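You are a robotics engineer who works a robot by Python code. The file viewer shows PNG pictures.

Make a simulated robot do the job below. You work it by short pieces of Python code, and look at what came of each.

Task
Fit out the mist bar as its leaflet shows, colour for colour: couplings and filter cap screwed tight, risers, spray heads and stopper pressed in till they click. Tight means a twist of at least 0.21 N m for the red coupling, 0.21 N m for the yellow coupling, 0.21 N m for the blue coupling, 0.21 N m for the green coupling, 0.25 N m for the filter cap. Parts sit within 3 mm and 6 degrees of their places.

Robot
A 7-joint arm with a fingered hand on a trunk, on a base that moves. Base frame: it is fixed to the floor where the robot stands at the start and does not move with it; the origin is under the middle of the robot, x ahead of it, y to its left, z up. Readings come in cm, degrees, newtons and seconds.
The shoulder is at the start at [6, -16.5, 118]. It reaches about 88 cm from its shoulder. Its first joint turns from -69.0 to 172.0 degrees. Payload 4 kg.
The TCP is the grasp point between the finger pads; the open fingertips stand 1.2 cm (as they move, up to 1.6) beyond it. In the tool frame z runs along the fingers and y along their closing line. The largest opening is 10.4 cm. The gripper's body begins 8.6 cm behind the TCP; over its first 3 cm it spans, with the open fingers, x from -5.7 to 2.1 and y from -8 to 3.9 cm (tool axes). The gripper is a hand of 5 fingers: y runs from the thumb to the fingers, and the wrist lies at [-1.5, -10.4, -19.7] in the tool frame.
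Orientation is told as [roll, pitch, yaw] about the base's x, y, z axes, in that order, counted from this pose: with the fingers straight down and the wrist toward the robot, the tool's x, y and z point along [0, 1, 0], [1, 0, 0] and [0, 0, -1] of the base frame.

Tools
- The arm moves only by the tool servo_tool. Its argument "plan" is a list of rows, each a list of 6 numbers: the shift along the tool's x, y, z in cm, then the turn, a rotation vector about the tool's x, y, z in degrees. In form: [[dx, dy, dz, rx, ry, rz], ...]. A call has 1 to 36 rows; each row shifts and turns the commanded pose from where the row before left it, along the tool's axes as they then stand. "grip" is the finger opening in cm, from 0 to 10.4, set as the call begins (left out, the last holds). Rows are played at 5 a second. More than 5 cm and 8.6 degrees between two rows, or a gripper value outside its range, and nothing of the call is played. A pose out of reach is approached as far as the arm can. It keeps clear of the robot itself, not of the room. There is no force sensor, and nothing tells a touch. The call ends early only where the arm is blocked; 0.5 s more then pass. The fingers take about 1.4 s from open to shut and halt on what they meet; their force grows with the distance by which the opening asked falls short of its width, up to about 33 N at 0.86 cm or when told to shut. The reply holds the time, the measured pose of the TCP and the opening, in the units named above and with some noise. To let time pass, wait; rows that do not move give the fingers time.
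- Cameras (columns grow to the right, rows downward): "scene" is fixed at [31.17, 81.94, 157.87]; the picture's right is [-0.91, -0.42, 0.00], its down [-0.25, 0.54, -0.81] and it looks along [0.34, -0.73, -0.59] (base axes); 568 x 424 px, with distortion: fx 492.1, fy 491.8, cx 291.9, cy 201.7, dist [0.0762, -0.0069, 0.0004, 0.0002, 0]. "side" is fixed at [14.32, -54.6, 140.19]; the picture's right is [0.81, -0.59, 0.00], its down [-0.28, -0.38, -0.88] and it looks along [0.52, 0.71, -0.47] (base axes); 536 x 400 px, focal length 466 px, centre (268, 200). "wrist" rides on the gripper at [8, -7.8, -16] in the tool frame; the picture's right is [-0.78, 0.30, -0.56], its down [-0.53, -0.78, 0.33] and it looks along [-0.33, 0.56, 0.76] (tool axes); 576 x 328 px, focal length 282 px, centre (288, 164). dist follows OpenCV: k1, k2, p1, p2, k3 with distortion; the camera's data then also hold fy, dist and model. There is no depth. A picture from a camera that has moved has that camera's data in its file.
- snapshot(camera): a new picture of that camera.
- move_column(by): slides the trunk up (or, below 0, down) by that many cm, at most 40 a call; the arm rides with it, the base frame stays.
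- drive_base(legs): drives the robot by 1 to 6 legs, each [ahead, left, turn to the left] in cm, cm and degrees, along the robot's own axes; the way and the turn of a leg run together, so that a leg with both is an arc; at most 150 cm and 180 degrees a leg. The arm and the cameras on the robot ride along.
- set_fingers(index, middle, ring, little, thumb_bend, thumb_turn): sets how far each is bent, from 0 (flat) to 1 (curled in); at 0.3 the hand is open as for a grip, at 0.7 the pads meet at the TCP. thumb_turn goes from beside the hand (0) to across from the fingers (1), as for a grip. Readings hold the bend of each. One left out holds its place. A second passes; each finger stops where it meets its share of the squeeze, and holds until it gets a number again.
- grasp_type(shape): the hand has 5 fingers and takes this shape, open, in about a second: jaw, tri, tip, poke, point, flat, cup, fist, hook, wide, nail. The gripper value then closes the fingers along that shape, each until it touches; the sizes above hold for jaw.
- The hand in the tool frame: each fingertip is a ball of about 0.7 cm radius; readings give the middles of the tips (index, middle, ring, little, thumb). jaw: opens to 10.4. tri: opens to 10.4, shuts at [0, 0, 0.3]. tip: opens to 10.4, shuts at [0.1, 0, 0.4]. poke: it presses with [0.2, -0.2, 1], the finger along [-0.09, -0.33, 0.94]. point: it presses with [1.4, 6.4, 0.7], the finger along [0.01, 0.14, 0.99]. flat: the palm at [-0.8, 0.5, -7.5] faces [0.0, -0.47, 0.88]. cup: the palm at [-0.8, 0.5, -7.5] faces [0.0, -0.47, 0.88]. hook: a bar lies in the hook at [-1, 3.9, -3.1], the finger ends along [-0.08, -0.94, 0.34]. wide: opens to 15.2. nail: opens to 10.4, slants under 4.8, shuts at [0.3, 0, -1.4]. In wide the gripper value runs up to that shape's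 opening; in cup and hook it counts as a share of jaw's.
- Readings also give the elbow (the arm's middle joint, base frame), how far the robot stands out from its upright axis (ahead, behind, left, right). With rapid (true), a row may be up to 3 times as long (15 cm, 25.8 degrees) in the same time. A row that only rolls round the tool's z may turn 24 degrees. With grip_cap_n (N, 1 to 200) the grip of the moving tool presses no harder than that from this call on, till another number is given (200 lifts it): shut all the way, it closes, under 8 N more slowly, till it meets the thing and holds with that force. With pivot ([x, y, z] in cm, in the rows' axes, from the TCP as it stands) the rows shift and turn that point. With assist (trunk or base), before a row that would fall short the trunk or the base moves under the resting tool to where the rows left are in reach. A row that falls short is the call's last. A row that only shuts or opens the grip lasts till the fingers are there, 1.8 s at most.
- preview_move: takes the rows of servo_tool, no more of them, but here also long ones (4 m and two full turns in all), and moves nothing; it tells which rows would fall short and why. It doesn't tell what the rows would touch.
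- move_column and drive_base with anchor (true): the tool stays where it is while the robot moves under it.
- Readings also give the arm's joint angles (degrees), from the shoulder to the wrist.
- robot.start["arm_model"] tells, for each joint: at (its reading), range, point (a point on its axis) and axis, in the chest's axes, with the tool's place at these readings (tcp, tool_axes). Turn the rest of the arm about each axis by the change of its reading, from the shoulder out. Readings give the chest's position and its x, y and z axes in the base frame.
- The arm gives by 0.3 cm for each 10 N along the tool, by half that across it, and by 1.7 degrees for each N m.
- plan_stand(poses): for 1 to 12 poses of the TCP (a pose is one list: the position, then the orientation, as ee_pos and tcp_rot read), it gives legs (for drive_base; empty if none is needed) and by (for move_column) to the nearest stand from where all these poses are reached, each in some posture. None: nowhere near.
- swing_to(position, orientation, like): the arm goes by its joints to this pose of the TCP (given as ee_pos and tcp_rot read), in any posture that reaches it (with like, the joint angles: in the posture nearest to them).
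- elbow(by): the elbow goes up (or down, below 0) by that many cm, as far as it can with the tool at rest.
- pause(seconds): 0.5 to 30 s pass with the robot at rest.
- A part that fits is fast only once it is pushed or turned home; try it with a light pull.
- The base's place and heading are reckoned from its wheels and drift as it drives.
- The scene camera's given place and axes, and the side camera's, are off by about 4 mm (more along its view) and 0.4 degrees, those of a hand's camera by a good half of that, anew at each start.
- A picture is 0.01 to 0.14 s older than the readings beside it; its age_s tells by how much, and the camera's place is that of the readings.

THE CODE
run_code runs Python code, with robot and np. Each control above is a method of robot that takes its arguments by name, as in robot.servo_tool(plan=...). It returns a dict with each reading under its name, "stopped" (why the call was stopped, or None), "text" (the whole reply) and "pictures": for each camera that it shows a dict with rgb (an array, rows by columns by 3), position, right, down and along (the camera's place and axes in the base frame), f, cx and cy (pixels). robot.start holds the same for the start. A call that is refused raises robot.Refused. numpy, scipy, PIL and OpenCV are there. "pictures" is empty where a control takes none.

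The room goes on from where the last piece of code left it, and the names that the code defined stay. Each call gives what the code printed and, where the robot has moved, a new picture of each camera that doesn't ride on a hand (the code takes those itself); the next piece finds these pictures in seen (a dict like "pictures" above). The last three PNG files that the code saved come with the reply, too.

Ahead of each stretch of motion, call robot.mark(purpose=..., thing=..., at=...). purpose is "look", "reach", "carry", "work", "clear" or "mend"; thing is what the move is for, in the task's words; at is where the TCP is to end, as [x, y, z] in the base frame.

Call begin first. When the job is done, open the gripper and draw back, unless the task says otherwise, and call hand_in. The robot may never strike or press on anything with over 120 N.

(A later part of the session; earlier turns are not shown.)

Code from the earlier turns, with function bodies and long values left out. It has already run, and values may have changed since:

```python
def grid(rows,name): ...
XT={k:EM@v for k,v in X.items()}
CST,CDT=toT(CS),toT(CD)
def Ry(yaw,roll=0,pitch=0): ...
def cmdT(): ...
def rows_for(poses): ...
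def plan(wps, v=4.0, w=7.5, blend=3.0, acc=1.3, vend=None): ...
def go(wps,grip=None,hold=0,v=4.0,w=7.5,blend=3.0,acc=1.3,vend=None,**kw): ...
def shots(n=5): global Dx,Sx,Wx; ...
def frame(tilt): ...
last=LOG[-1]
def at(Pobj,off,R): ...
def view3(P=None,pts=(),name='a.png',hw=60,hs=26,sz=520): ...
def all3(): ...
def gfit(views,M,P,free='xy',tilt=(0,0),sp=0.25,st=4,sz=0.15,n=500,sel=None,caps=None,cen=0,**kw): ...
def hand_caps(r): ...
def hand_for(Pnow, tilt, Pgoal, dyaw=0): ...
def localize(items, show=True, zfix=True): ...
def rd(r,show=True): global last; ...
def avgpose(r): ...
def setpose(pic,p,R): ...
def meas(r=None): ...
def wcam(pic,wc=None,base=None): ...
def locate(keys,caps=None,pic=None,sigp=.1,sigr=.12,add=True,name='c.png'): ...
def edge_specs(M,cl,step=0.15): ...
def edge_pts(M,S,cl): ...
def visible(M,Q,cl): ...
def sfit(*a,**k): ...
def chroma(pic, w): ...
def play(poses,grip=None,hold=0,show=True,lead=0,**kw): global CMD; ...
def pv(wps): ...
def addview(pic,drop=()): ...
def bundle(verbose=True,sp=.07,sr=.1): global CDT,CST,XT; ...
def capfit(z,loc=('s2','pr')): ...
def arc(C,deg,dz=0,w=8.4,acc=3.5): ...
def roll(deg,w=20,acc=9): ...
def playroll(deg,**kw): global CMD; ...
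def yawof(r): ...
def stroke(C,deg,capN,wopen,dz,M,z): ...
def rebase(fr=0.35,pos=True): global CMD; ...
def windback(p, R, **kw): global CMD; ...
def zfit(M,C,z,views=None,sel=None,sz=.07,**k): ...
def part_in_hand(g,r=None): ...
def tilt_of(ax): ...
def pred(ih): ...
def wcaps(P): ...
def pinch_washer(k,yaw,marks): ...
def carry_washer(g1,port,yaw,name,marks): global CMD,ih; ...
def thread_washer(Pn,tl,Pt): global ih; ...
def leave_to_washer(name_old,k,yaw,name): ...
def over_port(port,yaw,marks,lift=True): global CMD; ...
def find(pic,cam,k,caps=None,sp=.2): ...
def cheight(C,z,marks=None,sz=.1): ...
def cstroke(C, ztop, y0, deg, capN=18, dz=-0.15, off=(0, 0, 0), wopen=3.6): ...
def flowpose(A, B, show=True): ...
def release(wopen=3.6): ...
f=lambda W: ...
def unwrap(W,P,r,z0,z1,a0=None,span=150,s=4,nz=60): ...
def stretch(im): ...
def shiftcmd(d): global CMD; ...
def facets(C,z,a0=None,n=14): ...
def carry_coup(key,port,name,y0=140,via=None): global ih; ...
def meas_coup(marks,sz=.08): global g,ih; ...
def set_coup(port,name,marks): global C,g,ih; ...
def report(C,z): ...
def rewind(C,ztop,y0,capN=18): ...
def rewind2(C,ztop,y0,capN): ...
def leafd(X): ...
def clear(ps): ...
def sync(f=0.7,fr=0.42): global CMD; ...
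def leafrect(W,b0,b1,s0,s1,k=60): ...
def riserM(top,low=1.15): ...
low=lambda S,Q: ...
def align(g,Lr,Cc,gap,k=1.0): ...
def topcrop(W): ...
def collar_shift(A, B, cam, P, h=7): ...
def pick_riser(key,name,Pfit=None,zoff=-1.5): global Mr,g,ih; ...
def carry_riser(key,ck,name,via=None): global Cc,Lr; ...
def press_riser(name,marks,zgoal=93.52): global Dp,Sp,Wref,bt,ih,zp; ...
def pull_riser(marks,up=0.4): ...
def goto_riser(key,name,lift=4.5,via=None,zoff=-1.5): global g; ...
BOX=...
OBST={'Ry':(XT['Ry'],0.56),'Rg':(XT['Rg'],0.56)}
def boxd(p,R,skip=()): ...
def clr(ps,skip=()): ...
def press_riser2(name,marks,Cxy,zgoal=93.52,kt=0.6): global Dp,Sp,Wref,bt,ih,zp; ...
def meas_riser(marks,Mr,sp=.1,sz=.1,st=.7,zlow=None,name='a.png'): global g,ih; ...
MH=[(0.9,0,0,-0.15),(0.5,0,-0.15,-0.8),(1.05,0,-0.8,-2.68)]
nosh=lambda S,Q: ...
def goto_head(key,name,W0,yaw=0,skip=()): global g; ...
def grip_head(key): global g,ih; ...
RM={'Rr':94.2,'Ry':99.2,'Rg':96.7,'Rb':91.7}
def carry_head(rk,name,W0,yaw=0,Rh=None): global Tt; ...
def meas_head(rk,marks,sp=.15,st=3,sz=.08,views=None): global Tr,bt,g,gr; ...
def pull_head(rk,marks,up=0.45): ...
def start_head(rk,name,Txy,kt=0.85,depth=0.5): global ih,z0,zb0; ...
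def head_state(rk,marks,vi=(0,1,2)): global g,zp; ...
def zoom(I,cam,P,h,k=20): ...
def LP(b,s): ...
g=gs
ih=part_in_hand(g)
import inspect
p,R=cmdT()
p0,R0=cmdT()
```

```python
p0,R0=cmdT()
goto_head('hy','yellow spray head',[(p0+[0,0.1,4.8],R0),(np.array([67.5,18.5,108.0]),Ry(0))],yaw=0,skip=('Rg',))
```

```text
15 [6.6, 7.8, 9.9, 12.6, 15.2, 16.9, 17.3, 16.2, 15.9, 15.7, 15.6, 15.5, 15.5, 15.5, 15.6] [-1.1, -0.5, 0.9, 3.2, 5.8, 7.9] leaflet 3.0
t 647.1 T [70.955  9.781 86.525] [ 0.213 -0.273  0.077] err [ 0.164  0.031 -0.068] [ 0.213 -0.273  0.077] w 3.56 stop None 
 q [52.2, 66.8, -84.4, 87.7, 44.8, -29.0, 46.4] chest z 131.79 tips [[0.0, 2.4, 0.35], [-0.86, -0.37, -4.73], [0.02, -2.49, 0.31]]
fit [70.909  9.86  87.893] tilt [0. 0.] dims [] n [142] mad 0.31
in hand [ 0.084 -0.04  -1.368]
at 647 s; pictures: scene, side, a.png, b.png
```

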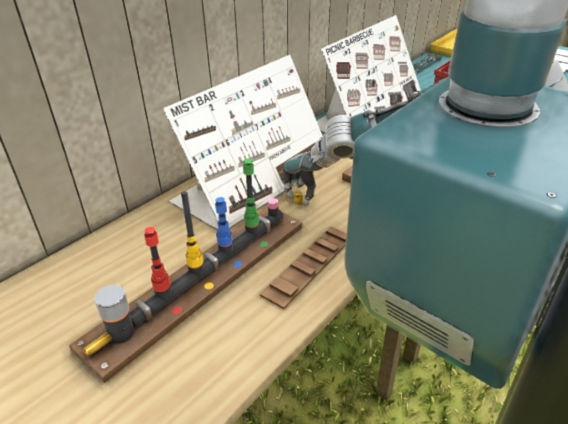

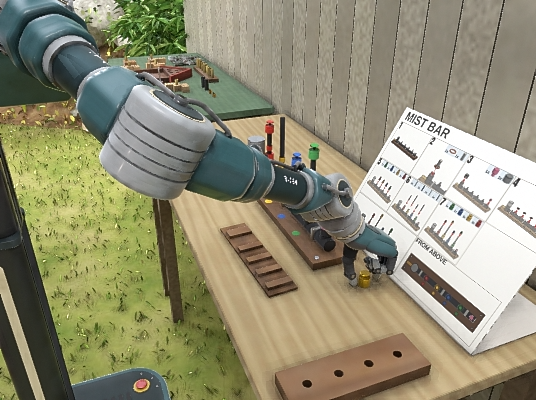

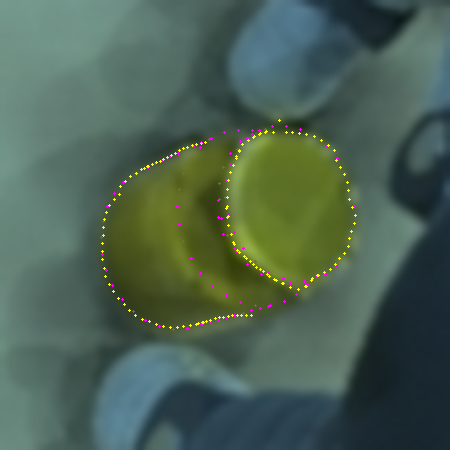

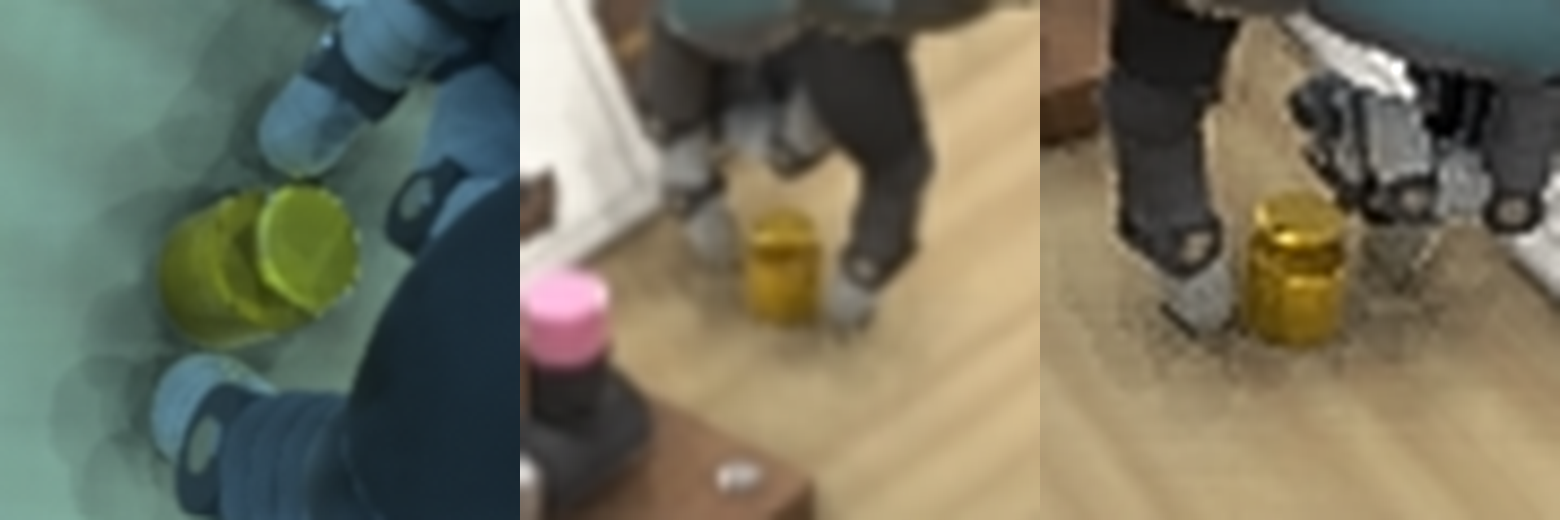

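```python
grip_head('hy')
p0,R0=cmdT()
Tt=XT['Ry']; ph=at(Tt+[0,0,0.55+2.68],ih[0],Ry(0)); print(ph)
for W0 in ([(p0+[0,0,9],R0),(np.array([60,44.6,111.5]),Ry(0))],
           [(p0+[-0.5,0,9],R0),(np.array([67,17,112.5]),Ry(0)),(np.array([67,36,114.5]),Ry(0))],
           [(p0+[-0.5,0,9],R0),(np.array([67.5,17,113.5]),Ry(0)),(np.array([68,38,114.5]),Ry(0))]):
    W=W0+[(ph+[-0.3,0,1.8],Ry(0)),(ph,Ry(0))]
    ps=plan(W,blend=5,acc=0.9,vend=0.6); print(len(ps),clr(ps,('Ry',)),clr(ps),min(clear(ps)),robot.preview_move(plan=rows_for(ps)[0])['text'][:60])
    print(np.array([p for p,R in ps]).round(1).tolist())
print(BOX)
```

```text
t 648.4 T [70.968  9.795 86.545] [ 0.218 -0.28   0.072] err [ 0.177  0.046 -0.048] [ 0.218 -0.28   0.073] w 1.83 stop None 
 q [52.3, 66.8, -84.4, 87.7, 44.9, -29.0, 46.5] chest z 131.79 tips [[0.03, 1.13, 0.27], [-0.92, -0.33, -4.9], [0.01, -1.77, 0.25]]
fit [70.677  9.773 87.891] tilt [ 0.693 -3.879] dims [] n [98, 48] mad 0.32
(array([-0.017, -0.284, -1.347]), array([-0.008, -0.063, -0.998]))
[ 68.784  44.647 109.833]
20 [7.8, 7.8, 7.8, 7.3, 6.3, 5.8, 5.9, 2.5, -1.0, -1.0, 1.2, 3.6, 6.7, 9.3, 8.7, 8.3, 8.4, 8.0, 7.4, 7.2] [7.8, 7.8, 7.8, 7.3, 6.3, 5.8, 5.9, 2.5, -1.0, -1.0, 1.2, 3.6, 4.1, 3.5, 2.6, 2.0, 2.0, 1.6, 0.6, 0.2] 3.3 every row is in reach
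fingertips at the last pose, as now be
[[70.8, 9.7, 87.2], [70.8, 9.7, 88.7], [70.8, 9.7, 91.2], [70.6, 10.3, 94.1], [70.0, 12.4, 96.6], [68.9, 15.7, 98.3], [67.9, 19.2, 99.9], [66.8, 22.7, 101.5], [65.7, 26.2, 103.1], [64.6, 29.7, 104.7], [63.5, 33.1, 106.3], [62.5, 36.6, 107.9], [61.4, 40.1, 109.5], [61.0, 43.1, 110.8], [62.6, 44.4, 111.4], [65.1, 44.6, 111.6], [67.3, 44.6, 111.6], [68.5, 44.6, 111.2], [68.7, 44.6, 110.2], [68.8, 44.6, 109.8]]
20 [7.8, 7.8, 7.9, 7.7, 8.1, 9.5, 11.4, 10.4, 9.7, 7.7, 5.3, 4.7, 5.5, 7.7, 9.4, 9.5, 9.4, 8.0, 7.4, 7.2] [7.8, 7.8, 7.9, 7.7, 8.1, 9.5, 11.4, 10.4, 9.7, 7.7, 5.3, 4.7, 5.5, 7.7, 5.9, 3.6, 2.4, 1.6, 0.6, 0.2] 3.3 every row is in reach
fingertips at the last pose, as now be
[[70.8, 9.7, 87.2], [70.7, 9.7, 88.7], [70.5, 9.7, 91.1], [70.3, 10.0, 94.2], [69.8, 10.8, 97.9], [69.1, 12.3, 101.5], [68.5, 13.8, 105.0], [67.8, 15.3, 108.5], [67.3, 17.4, 111.2], [67.0, 20.4, 112.7], [67.0, 24.2, 113.3], [67.0, 28.1, 113.7], [67.0, 32.0, 114.1], [67.2, 35.8, 114.0], [67.5, 39.0, 113.5], [68.0, 41.5, 112.7], [68.3, 43.6, 112.0], [68.6, 44.6, 111.2], [68.7, 44.6, 110.2], [68.8, 44.6, 109.8]]
20 [7.8, 7.8, 7.9, 7.7, 8.2, 9.7, 11.5, 10.7, 10.2, 8.3, 5.9, 5.0, 5.6, 7.8, 9.8, 9.8, 9.4, 8.1, 7.4, 7.2] [7.8, 7.8, 7.9, 7.7, 8.2, 9.7, 11.5, 10.7, 10.2, 8.3, 5.9, 5.0, 5.6, 7.8, 6.2, 3.9, 2.5, 1.6, 0.6, 0.2] 3.3 every row is in reach
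fingertips at the last pose, as now be
[[70.8, 9.7, 87.2], [70.7, 9.7, 88.7], [70.5, 9.7, 91.1], [70.3, 10.0, 94.3], [69.9, 10.8, 98.1], [69.3, 12.2, 101.7], [68.8, 13.7, 105.4], [68.2, 15.2, 109.0], [67.8, 17.1, 111.9], [67.6, 20.1, 113.5], [67.7, 23.9, 113.8], [67.8, 27.8, 114.0], [67.9, 31.8, 114.2], [68.0, 35.7, 114.3], [68.1, 39.0, 113.9], [68.3, 41.5, 113.0], [68.4, 43.6, 112.1], [68.6, 44.6, 111.2], [68.7, 44.6, 110.2], [68.8, 44.6, 109.8]]
[((-5.8, -1.6, -9), (-0.2, 4.6, -2.8)), ((-5.7, -8, -11.6), (2.1, 3.9, -8.6)), ((-1, 0, -9), (2.4, 4.8, -2)), ((-0.9, 0, -2), (0.9, 3.9, 1.1)), ((-1.6, -4.3, -9), (1.6, 0, -2)), ((-1, -3.4, -2), (1, 0, 1.1)), ((-6.5, -15.5, -25), (3.5, -3, -11.6)), ((3, -10.5, -19), (10.5, -5, -13))]
at 648 s; pictures: scene, side, a.png, b.png
```

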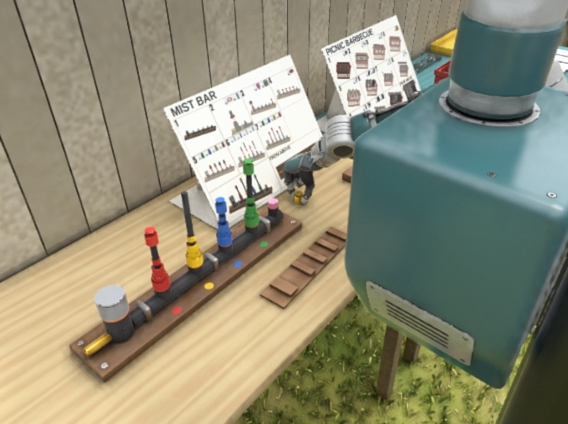

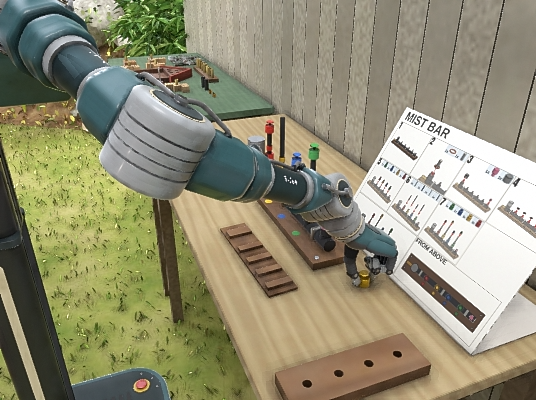

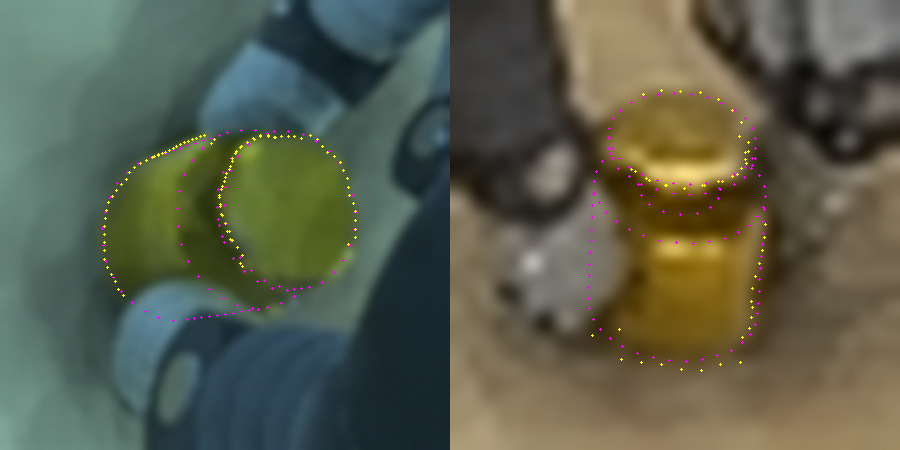

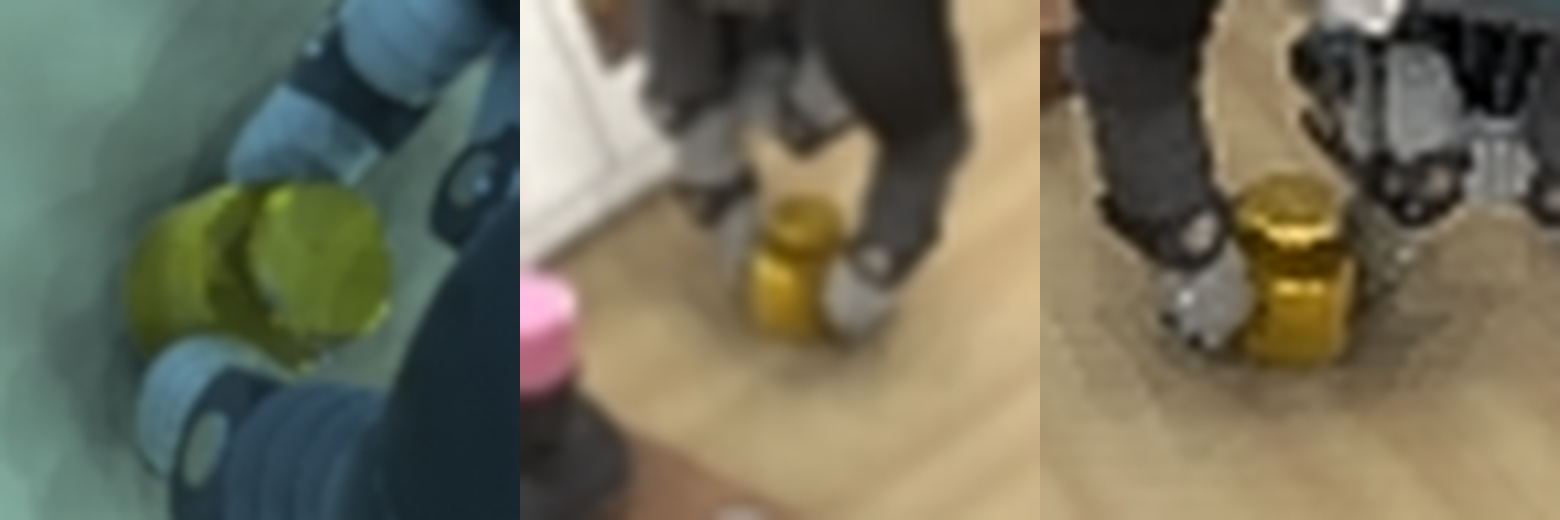

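```python
p0,R0=cmdT()
carry_head('Ry','yellow spray head',[(p0+[-0.4,0,9],R0),(np.array([67.8,17.5,111.8]),Ry(0)),(np.array([68.2,37,113.2]),Ry(0))])
meas_head('Ry',['dy','db','dr'])
```

```text
20 [7.8, 7.8, 7.8, 7.7, 7.9, 9.0, 11.2, 10.0, 9.1, 6.9, 4.4, 3.6, 4.4, 6.9, 8.7, 9.1, 9.2, 8.0, 7.4, 7.2] pressed 6.262263323301056 leaflet 3.3
t 652.9 T [ 69.034  44.612 109.832] [ 0.242 -0.191 -0.098] err [ 0.25  -0.035 -0.001] [ 0.242 -0.192 -0.098] w 1.57 stop None 
 q [77.6, 33.9, -80.2, 115.6, 45.2, -89.5, 78.1] chest z 132.07 tips [[0.03, 1.33, 0.35], [-0.91, -0.25, -5.77], [0.07, -1.67, 0.14]]
located [ 68.961  44.602 109.812] [ 0.239 -0.158 -0.065] shift [-0.073 -0.009 -0.02  -0.003  0.033  0.033] res {'dy': 0.09, 'db': 0.11, 'dr': 0.1}
  minus cmd [ 0.177 -0.044 -0.021] [ 0.239 -0.159 -0.065]
fit [ 68.794  44.618 111.272] tilt [ 0.988 -1.218] dims [] n [97, 41, 32] mad 0.26
fit [ 68.613  44.656 107.949] tilt [-0.318 -0.09 ] dims [] n [262, 146, 119] mad 0.16
head bottom [ 68.851  44.664 108.593] riser top [ 68.613  44.656 107.949] offset [0.237 0.009 0.644] (array([ 0.022, -0.164, -1.461]), array([-0.013, -0.018, -1.   ]))
at 653 s; pictures: scene, side, a.png, b.png
```

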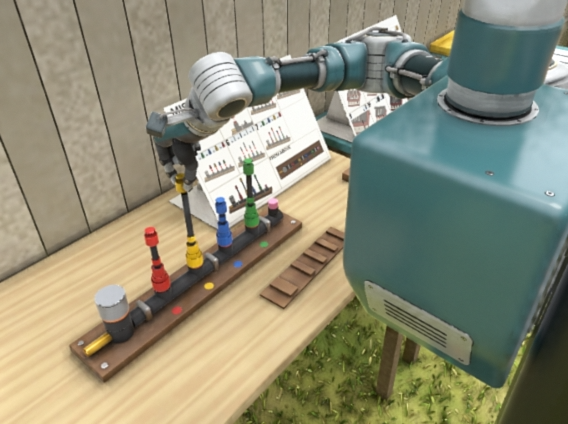

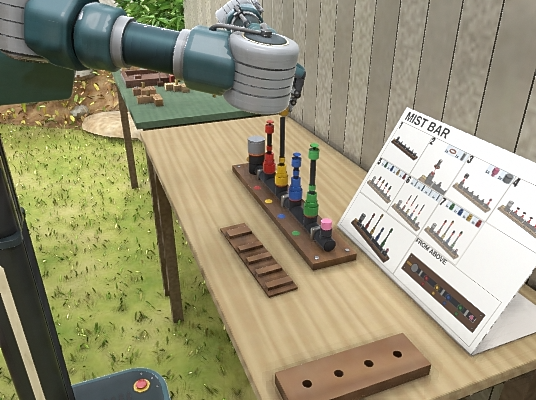

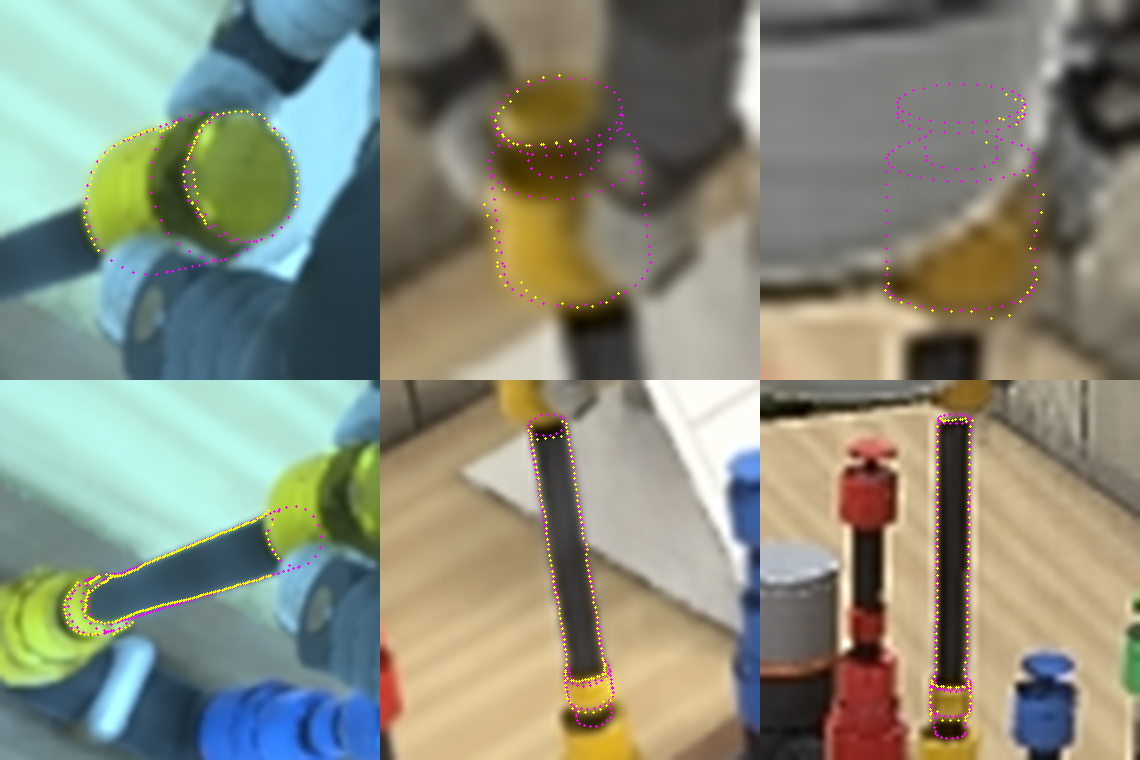

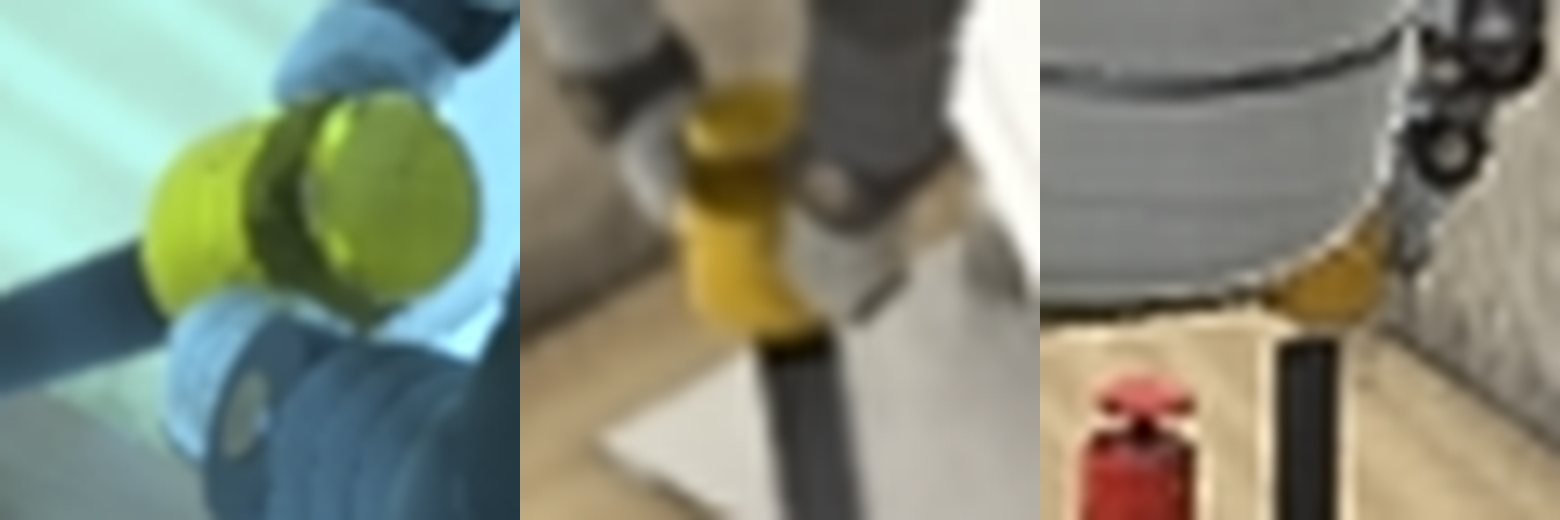

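```python
g3=g
P0,t0=pred(ih)
g2=gfit(all3()[:2],MH,g3['P'],'xyzt',tilt=g3['tilt'],sp=.15,sz=.08,st=3,cen=-1.6,zsig=.1,sel=nosh,size=380)
print(g2['P']+frame(g2['tilt'])@[0,0,-2.68])
M_=riserM(RM['Ry'],0.9); caps=hand_caps(last)+[(g3['P']+frame(g3['tilt'])@[0,0,-0.6],g3['P']+frame(g3['tilt'])@[0,0,-1.9],1.2)]
for vi in ([0,1],[1,2],[0,2]):
    gr_=gfit([all3()[i] for i in vi],M_,Tr,'xyt',sp=.08,st=.4,n=300,size=380,cen=M_[2][3],sel=lambda S,Q:Q[:,2]>M_[2][2]-0.5,caps=caps,tsig=.7)
grid([g2['ims']],'a.png')
```

```text
fit [ 68.723  44.683 111.393] tilt [ 1.041 -0.914] dims [] n [97, 41] mad 0.28
[ 68.766  44.732 108.714]
fit [ 68.61   44.659 107.948] tilt [-0.18   0.058] dims [] n [261, 146] mad 0.22
fit [ 68.597  44.637 107.949] tilt [-0.133 -0.283] dims [] n [145, 119] mad 0.11
fit [ 68.616  44.667 107.949] tilt [-0.502 -0.071] dims [] n [259, 119] mad 0.17
at 653 s; pictures: a.png
```

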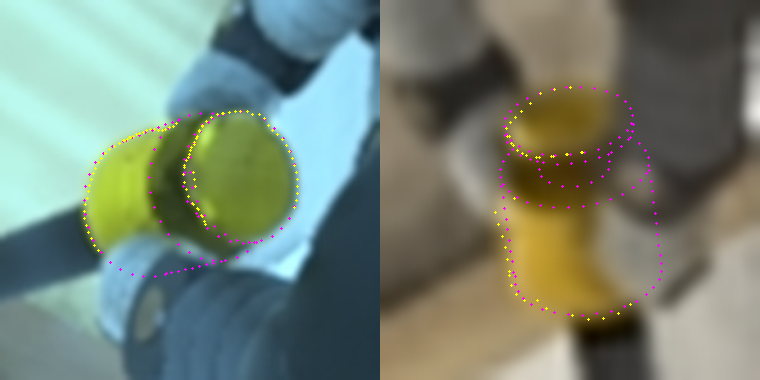

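```python
g=g3; XT['Ry']=np.array([68.605,44.65,107.95]); OBST['Ry']=(XT['Ry'].copy(),0.56)
start_head('Ry','yellow spray head',(68.59,44.65),kt=0.8,depth=0.5)
head_state('Ry',['dy','db','dr'])
```

```text
t 654.2 T [ 68.665  44.63  108.744] [-0.553  0.99  -0.133] err [-0.096  0.023  0.077] [ 0.154  0.071 -0.107] w 1.57 stop None 
 q [76.9, 33.4, -80.8, 115.0, 45.2, -89.8, 77.9] chest z 132.07 tips [[0.03, 1.33, 0.35], [-0.91, -0.25, -5.77], [0.07, -1.67, 0.14]]
located [ 68.67   44.626 108.767] [-0.562  0.99  -0.083] shift [ 0.005 -0.004  0.023 -0.009 -0.001  0.05 ] res {'dy': 0.15, 'db': 0.07, 'dr': 0.18}
  minus cmd [-0.091  0.019  0.1  ] [ 0.145  0.071 -0.057]
fit [ 68.458  44.708 110.312] tilt [-0.884 -1.564] dims [] n [98, 41, 33] mad 0.30
(array([ 0.066, -0.238, -1.542]), array([ 0.006, -0.045, -0.999])) bottom [ 68.532  44.667 107.634]
hand came down 1.04 -> depth 0.40 if no slip; fit depth 0.32; overtravel 0.10
at 654 s; pictures: scene, side, a.png, b.png
```

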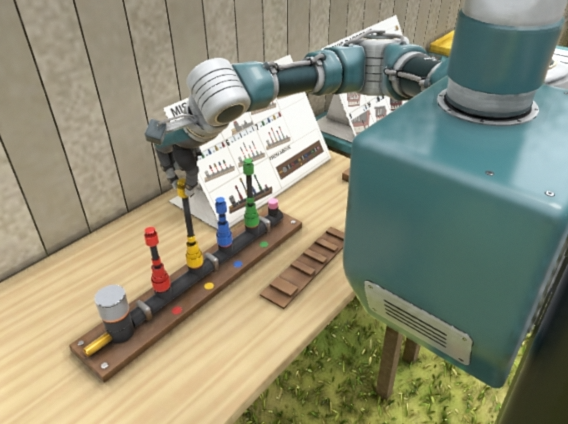

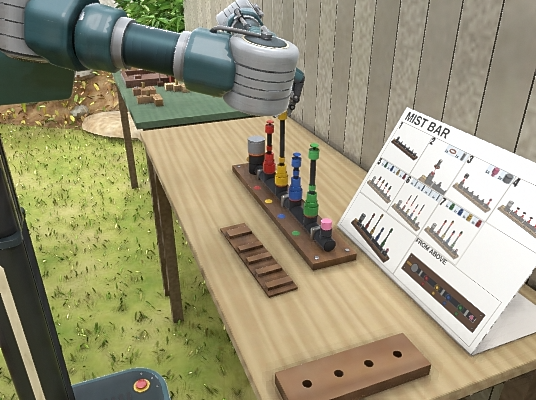

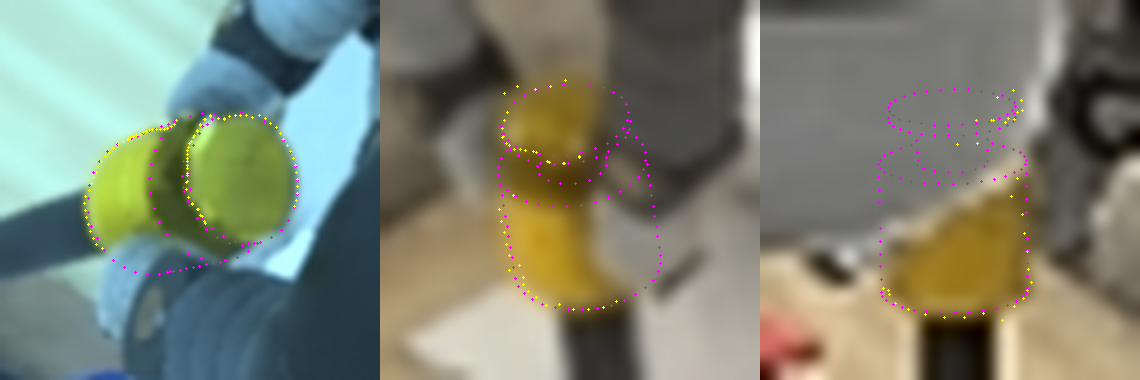

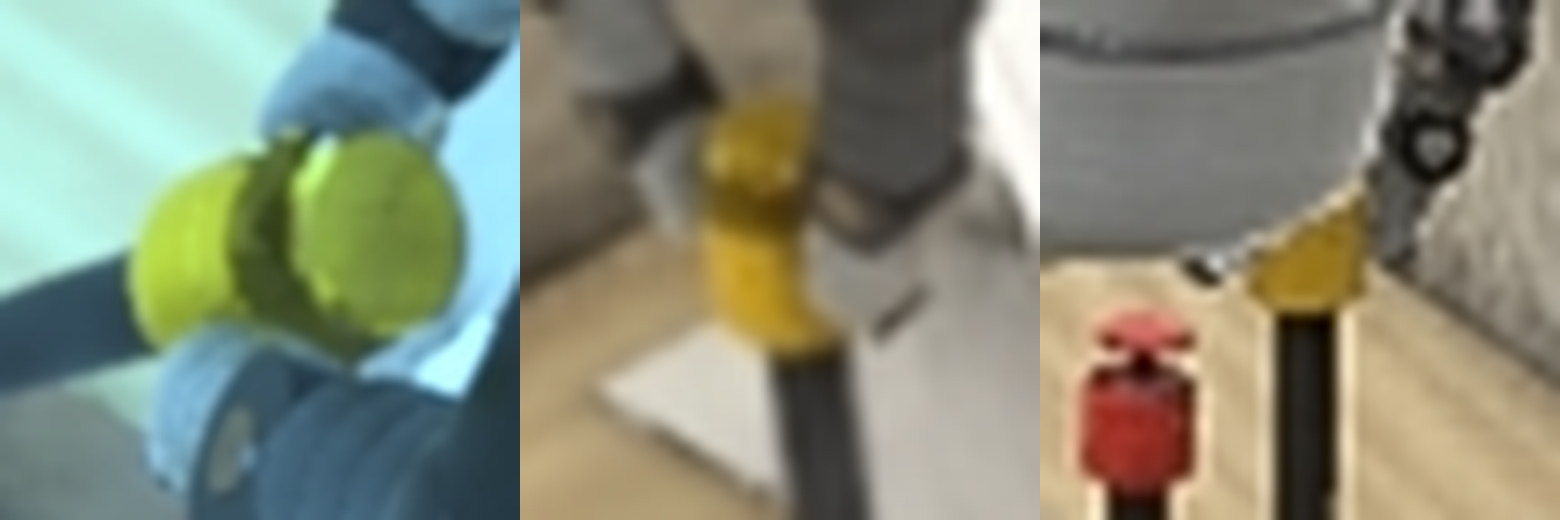

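```python
p,R=cmdT()
go([(p+[0.05,0,-1.3],R)],v=0.35,acc=0.2,vend=0.15)
head_state('Ry',['dy','db','dr'])
```

```text
t 655.7 T [ 68.874  44.72  107.833] [-0.44   0.942 -0.045] err [0.064 0.113 0.466] [ 0.267  0.023 -0.021] w 1.61 stop None 
 q [75.8, 33.3, -81.4, 114.4, 43.8, -88.8, 77.9] chest z 132.05 tips [[0.03, 1.2, 0.27], [-0.91, -0.25, -5.77], [0.07, -1.67, 0.14]]
located [ 68.796  44.66  107.808] [-0.464  0.973 -0.02 ] shift [-0.079 -0.06  -0.026 -0.024  0.031  0.025] res {'dy': 0.08, 'db': 0.08, 'dr': 0.16}
  minus cmd [-0.015  0.053  0.441] [0.243 0.054 0.004]
fit [ 68.655  44.71  109.431] tilt [-0.838  2.315] dims [] n [92, 35, 36] mad 0.25
(array([ 0.037, -0.168, -1.622]), array([ 0.007,  0.023, -1.   ])) bottom [ 68.547  44.671 106.754]
hand came down 2.00 -> depth 1.36 if no slip; fit depth 1.20; overtravel 0.44
at 656 s; pictures: scene, side, a.png, b.png
```

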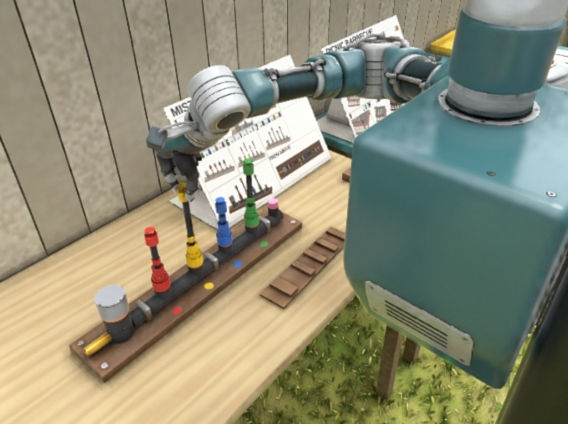

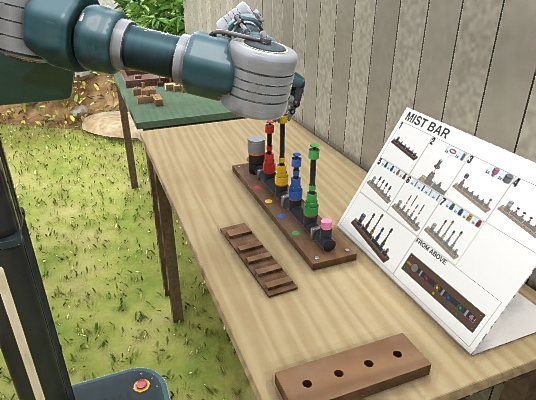

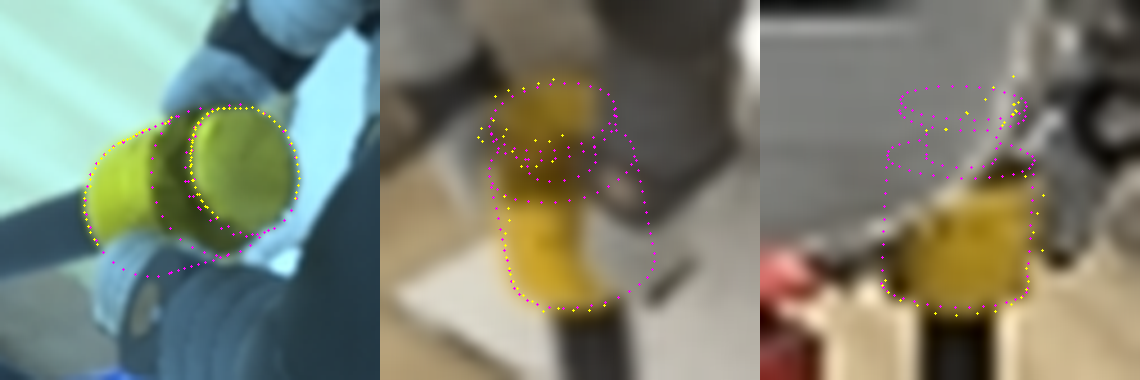

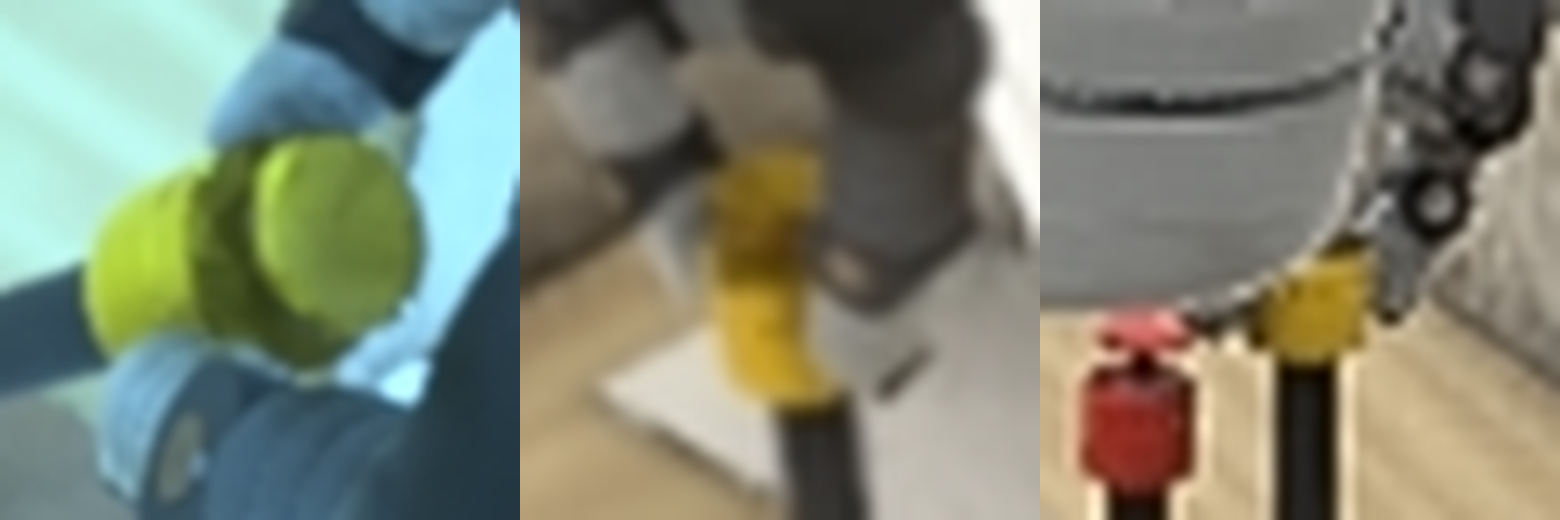

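```python
S1,D1=Sx,Dx
p,R=cmdT()
go([(p+[0.0,-0.03,-0.33],R)],v=0.3,acc=0.2)
head_state('Ry',['dy','db','dr'])
Ph=XT['Ry']+[0,0,-1.25]; print('bottom moved',collar_shift(S1,Sx,CST,Ph,4),collar_shift(D1,Dx,CDT,Ph,4))
```

```text
t 656.5 T [ 68.772  44.684 107.747] [-0.467  0.7   -0.075] err [-0.039  0.107  0.71 ] [ 0.24  -0.219 -0.05 ] w 1.62 stop None 
 q [75.6, 33.4, -81.4, 114.4, 43.5, -88.6, 77.9] chest z 132.01 tips [[0.03, 1.2, 0.27], [-0.91, -0.25, -5.77], [0.07, -1.67, 0.14]]
located [ 68.752  44.643 107.722] [-0.486  0.708 -0.034] shift [-0.019 -0.042 -0.025 -0.019  0.008  0.041] res {'dy': 0.09, 'db': 0.08, 'dr': 0.2}
  minus cmd [-0.058  0.066  0.685] [ 0.221 -0.211 -0.008]
fit [ 68.532  44.724 109.452] tilt [-0.853  0.257] dims [] n [89, 38, 38] mad 0.27
(array([ 0.067, -0.242, -1.728]), array([ 0.006, -0.008, -1.   ])) bottom [ 68.52   44.685 106.773]
hand came down 2.09 -> depth 1.45 if no slip; fit depth 1.18; overtravel 0.69
bottom moved (np.float64(-0.01999999999999935), np.float32(0.014656234)) (np.float64(-0.03999999999999937), np.float32(0.023266869))
at 657 s; pictures: scene, side, a.png, b.png
```

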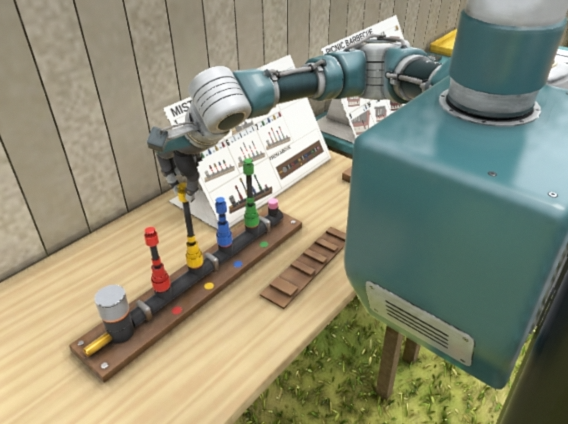

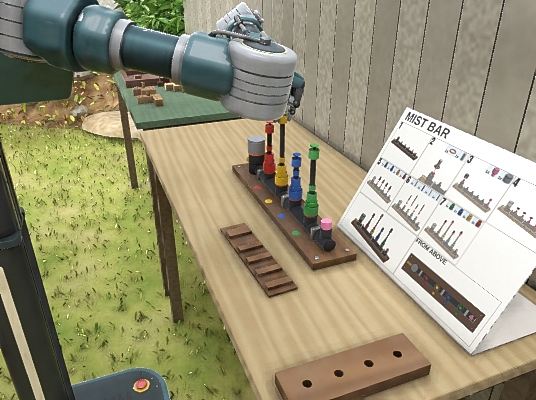

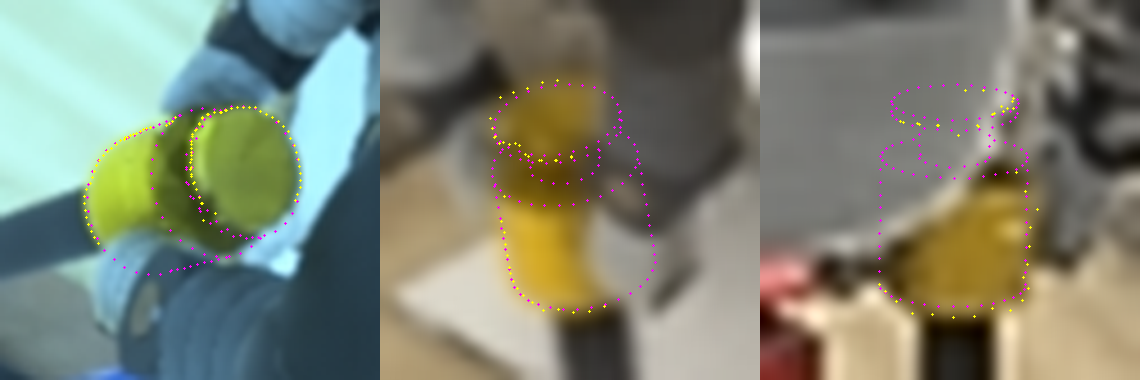

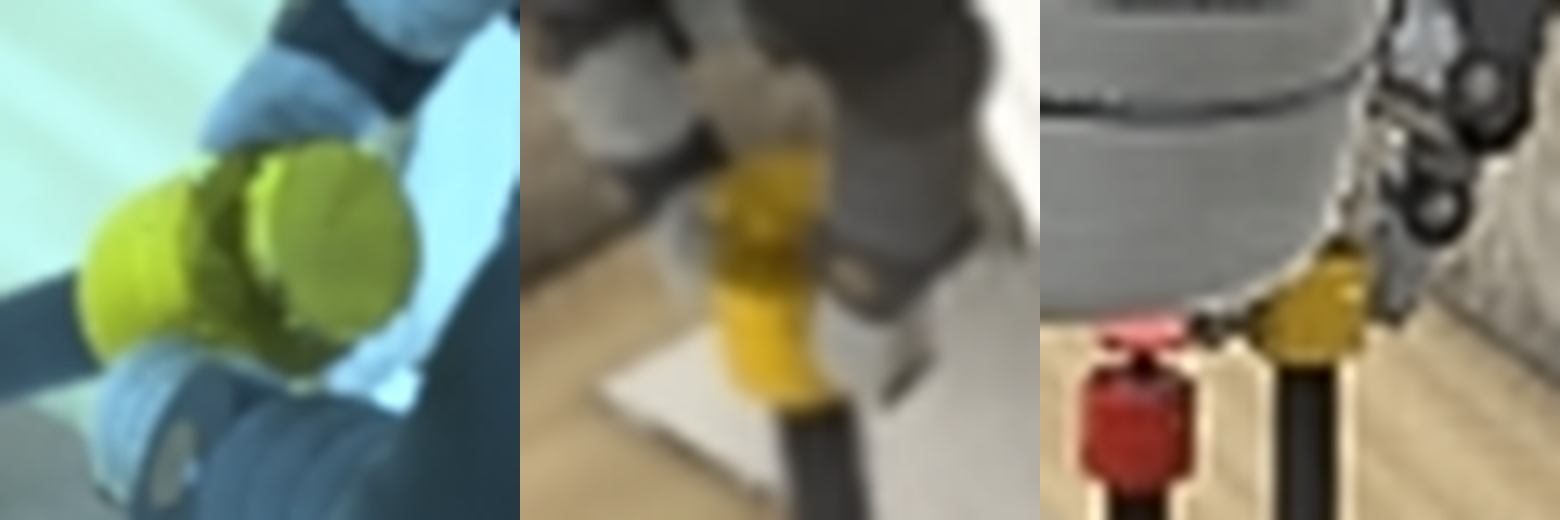

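```python
pull_head('Ry',['dy','db','dr'],0.40)
```

```text
t 657.7 T [ 68.808  44.594 107.84 ] [-0.727  1.202 -0.076] err [-0.002  0.017 -0.282] [-0.019  0.283 -0.047] w 1.52 stop None 
 q [75.9, 33.4, -81.0, 114.7, 44.2, -89.4, 77.9] chest z 132.0 tips [[0.26, 1.29, 0.41], [-0.91, -0.25, -5.77], [0.08, -1.62, 0.27]]
located [ 68.72   44.57  107.851] [-0.74   1.239 -0.064] shift [-0.089 -0.023  0.011 -0.013  0.037  0.013] res {'dy': 0.16, 'db': 0.07, 'dr': 0.12}
  minus cmd [-0.091 -0.007 -0.272] [-0.032  0.321 -0.035]
head bottom rose (np.float64(0.5800000000000012), np.float32(0.061815795)) (np.float64(6.661338147750939e-16), np.float32(0.0083387345)) top (np.float64(-0.6799999999999999), np.float32(0.7907936)) hand rose 0.13 of 0.40
at 658 s; pictures: scene, side, b.png
```

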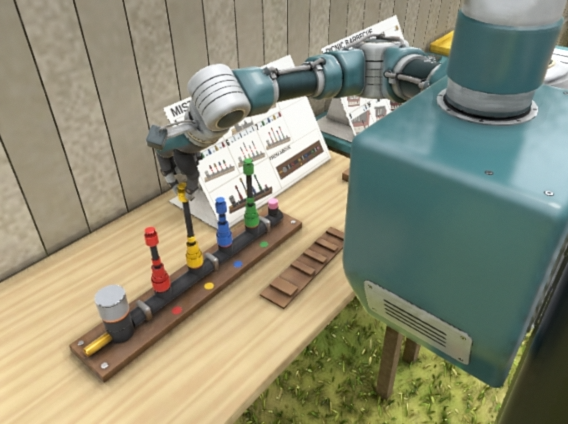

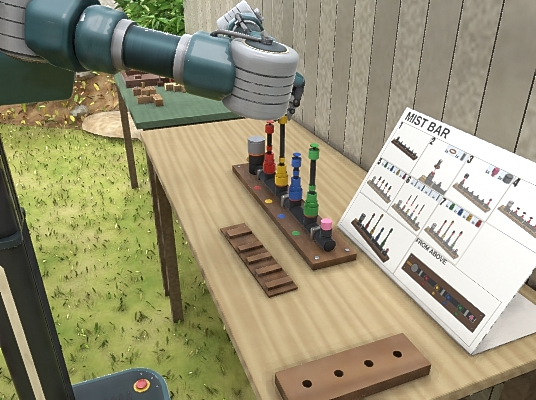

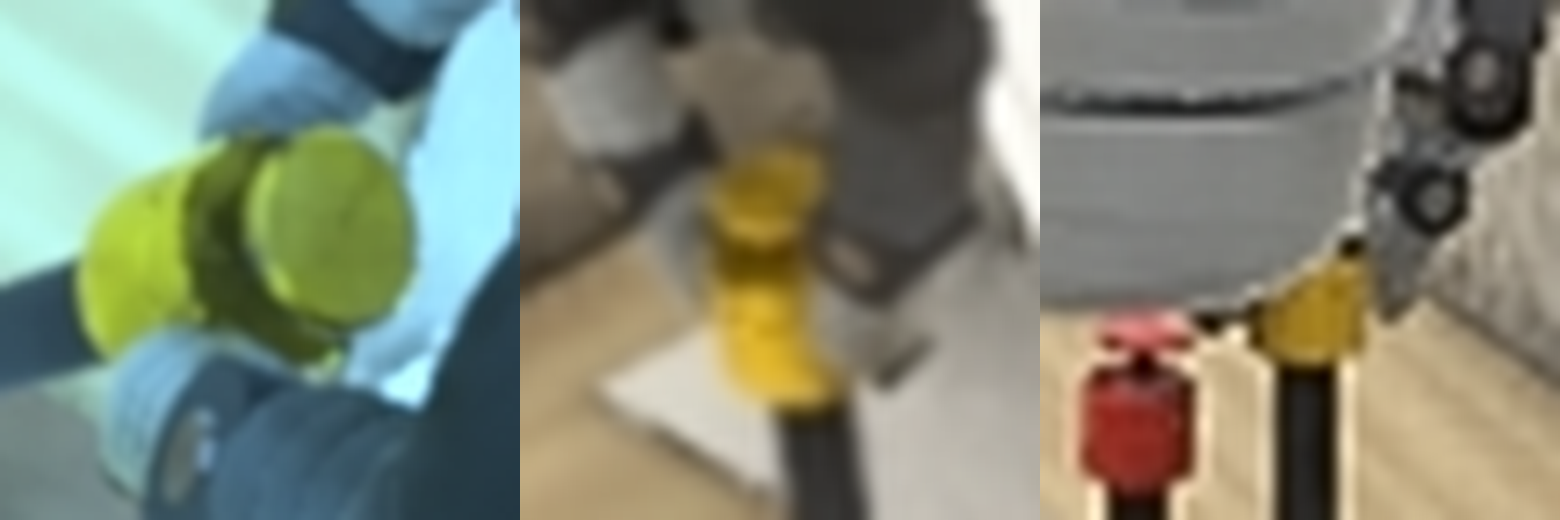

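```python
OBST['Ry']=(np.array([68.6,44.65,109.45]),1.06)
p0,R0=cmdT()
for pe in ([55,40,114],[54,34,114],[52,30,112]):
    pe=np.array(pe,float)
    ps=plan([(p0+[0,0,5.5],R0),(pe,Ry(0))],blend=3,acc=0.9)
    t=robot.preview_move(plan=rows_for(ps)[0])['text']
    print(pe,len(ps),clr(ps),t[:300])
    print(np.array([p for p,R in ps]).round(1).tolist())
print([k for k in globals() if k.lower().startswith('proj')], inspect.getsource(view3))
```

```text
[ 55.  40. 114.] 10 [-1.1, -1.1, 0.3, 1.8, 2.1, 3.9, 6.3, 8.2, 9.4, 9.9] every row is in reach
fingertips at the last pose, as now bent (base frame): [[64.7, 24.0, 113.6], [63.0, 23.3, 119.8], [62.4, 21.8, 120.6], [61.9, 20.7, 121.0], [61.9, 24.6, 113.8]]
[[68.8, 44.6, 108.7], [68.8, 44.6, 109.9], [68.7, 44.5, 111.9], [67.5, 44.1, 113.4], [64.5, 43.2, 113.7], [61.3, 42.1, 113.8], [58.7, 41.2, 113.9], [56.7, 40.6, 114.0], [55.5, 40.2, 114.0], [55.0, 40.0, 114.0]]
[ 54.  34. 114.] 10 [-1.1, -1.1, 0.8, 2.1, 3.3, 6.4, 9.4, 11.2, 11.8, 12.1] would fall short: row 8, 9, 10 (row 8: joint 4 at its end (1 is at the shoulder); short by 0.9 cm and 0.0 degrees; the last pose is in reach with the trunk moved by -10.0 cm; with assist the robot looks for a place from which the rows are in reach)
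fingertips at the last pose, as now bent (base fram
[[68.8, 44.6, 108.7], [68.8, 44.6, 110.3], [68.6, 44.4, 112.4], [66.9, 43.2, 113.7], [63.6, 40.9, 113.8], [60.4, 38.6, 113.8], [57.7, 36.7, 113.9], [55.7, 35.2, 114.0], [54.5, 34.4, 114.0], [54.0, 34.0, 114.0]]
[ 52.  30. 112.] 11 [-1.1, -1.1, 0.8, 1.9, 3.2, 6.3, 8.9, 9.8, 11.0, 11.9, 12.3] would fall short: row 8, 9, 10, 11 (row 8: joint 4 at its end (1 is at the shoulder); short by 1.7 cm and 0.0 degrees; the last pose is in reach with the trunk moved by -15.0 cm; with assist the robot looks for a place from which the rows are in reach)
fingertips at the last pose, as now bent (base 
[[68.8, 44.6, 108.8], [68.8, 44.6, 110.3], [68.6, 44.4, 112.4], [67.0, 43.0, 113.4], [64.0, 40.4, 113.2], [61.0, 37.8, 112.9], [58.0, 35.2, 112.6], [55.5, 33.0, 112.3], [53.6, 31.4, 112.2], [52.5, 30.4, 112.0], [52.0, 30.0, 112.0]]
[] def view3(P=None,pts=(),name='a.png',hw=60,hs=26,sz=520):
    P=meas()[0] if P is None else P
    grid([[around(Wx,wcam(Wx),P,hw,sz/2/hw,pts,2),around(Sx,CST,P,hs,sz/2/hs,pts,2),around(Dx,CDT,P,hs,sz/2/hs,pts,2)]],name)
at 658 s; pictures: scene, side
```

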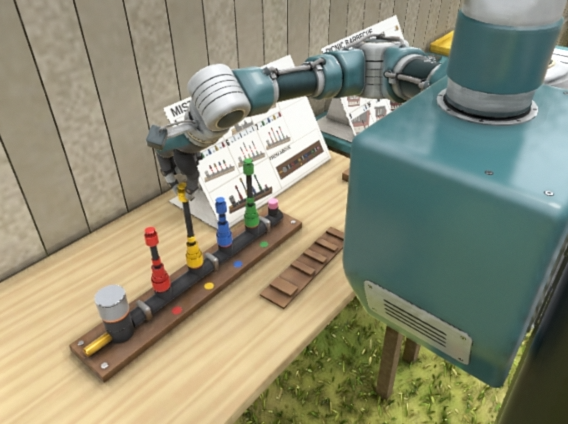

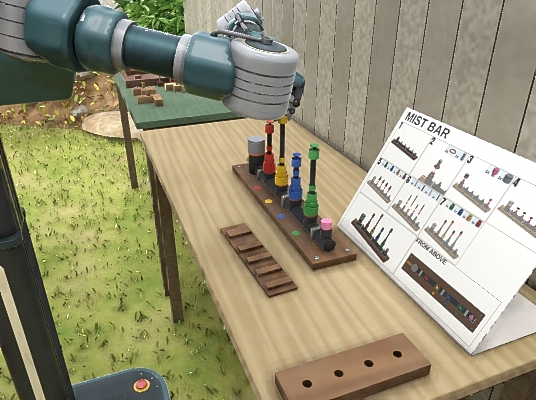

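```python
p0,R0=cmdT()
for pe in ([56,42,116],[57,42,119],[58,40,120],[56,46,118]):
    pe=np.array(pe,float)
    ps=plan([(p0+[0,0,6.5],R0),(pe,Ry(0))],blend=3,acc=0.9)
    t=robot.preview_move(plan=rows_for(ps)[0])['text']
    print(pe,len(ps),clr(ps),t[:120].replace('\n',' '))
```

```text
[ 56.  42. 116.] 9 [-1.1, -1.1, 1.0, 2.9, 3.7, 5.5, 7.5, 8.8, 9.4] every row is in reach fingertips at the last pose, as now bent (base frame): [[66.2, 25.7, 115.6], [64.4, 24.9, 121.8], 
[ 57.  42. 119.] 9 [-1.1, -1.1, 0.9, 3.2, 4.8, 6.8, 8.7, 10.0, 10.5] every row is in reach fingertips at the last pose, as now bent (base frame): [[67.2, 25.5, 118.6], [65.4, 24.7, 124.8], 
[ 58.  40. 120.] 9 [-1.1, -1.1, 1.0, 3.4, 5.2, 7.3, 9.3, 10.6, 11.1] every row is in reach fingertips at the last pose, as now bent (base frame): [[67.6, 23.3, 119.6], [65.9, 22.5, 125.8], 
[ 56.  46. 118.] 9 [-1.1, -1.1, 1.0, 3.2, 4.5, 6.5, 8.5, 9.8, 10.4] every row is in reach fingertips at the last pose, as now bent (base frame): [[67.2, 29.6, 117.6], [65.5, 28.8, 123.8],
at 658 s; pictures: scene, side
```

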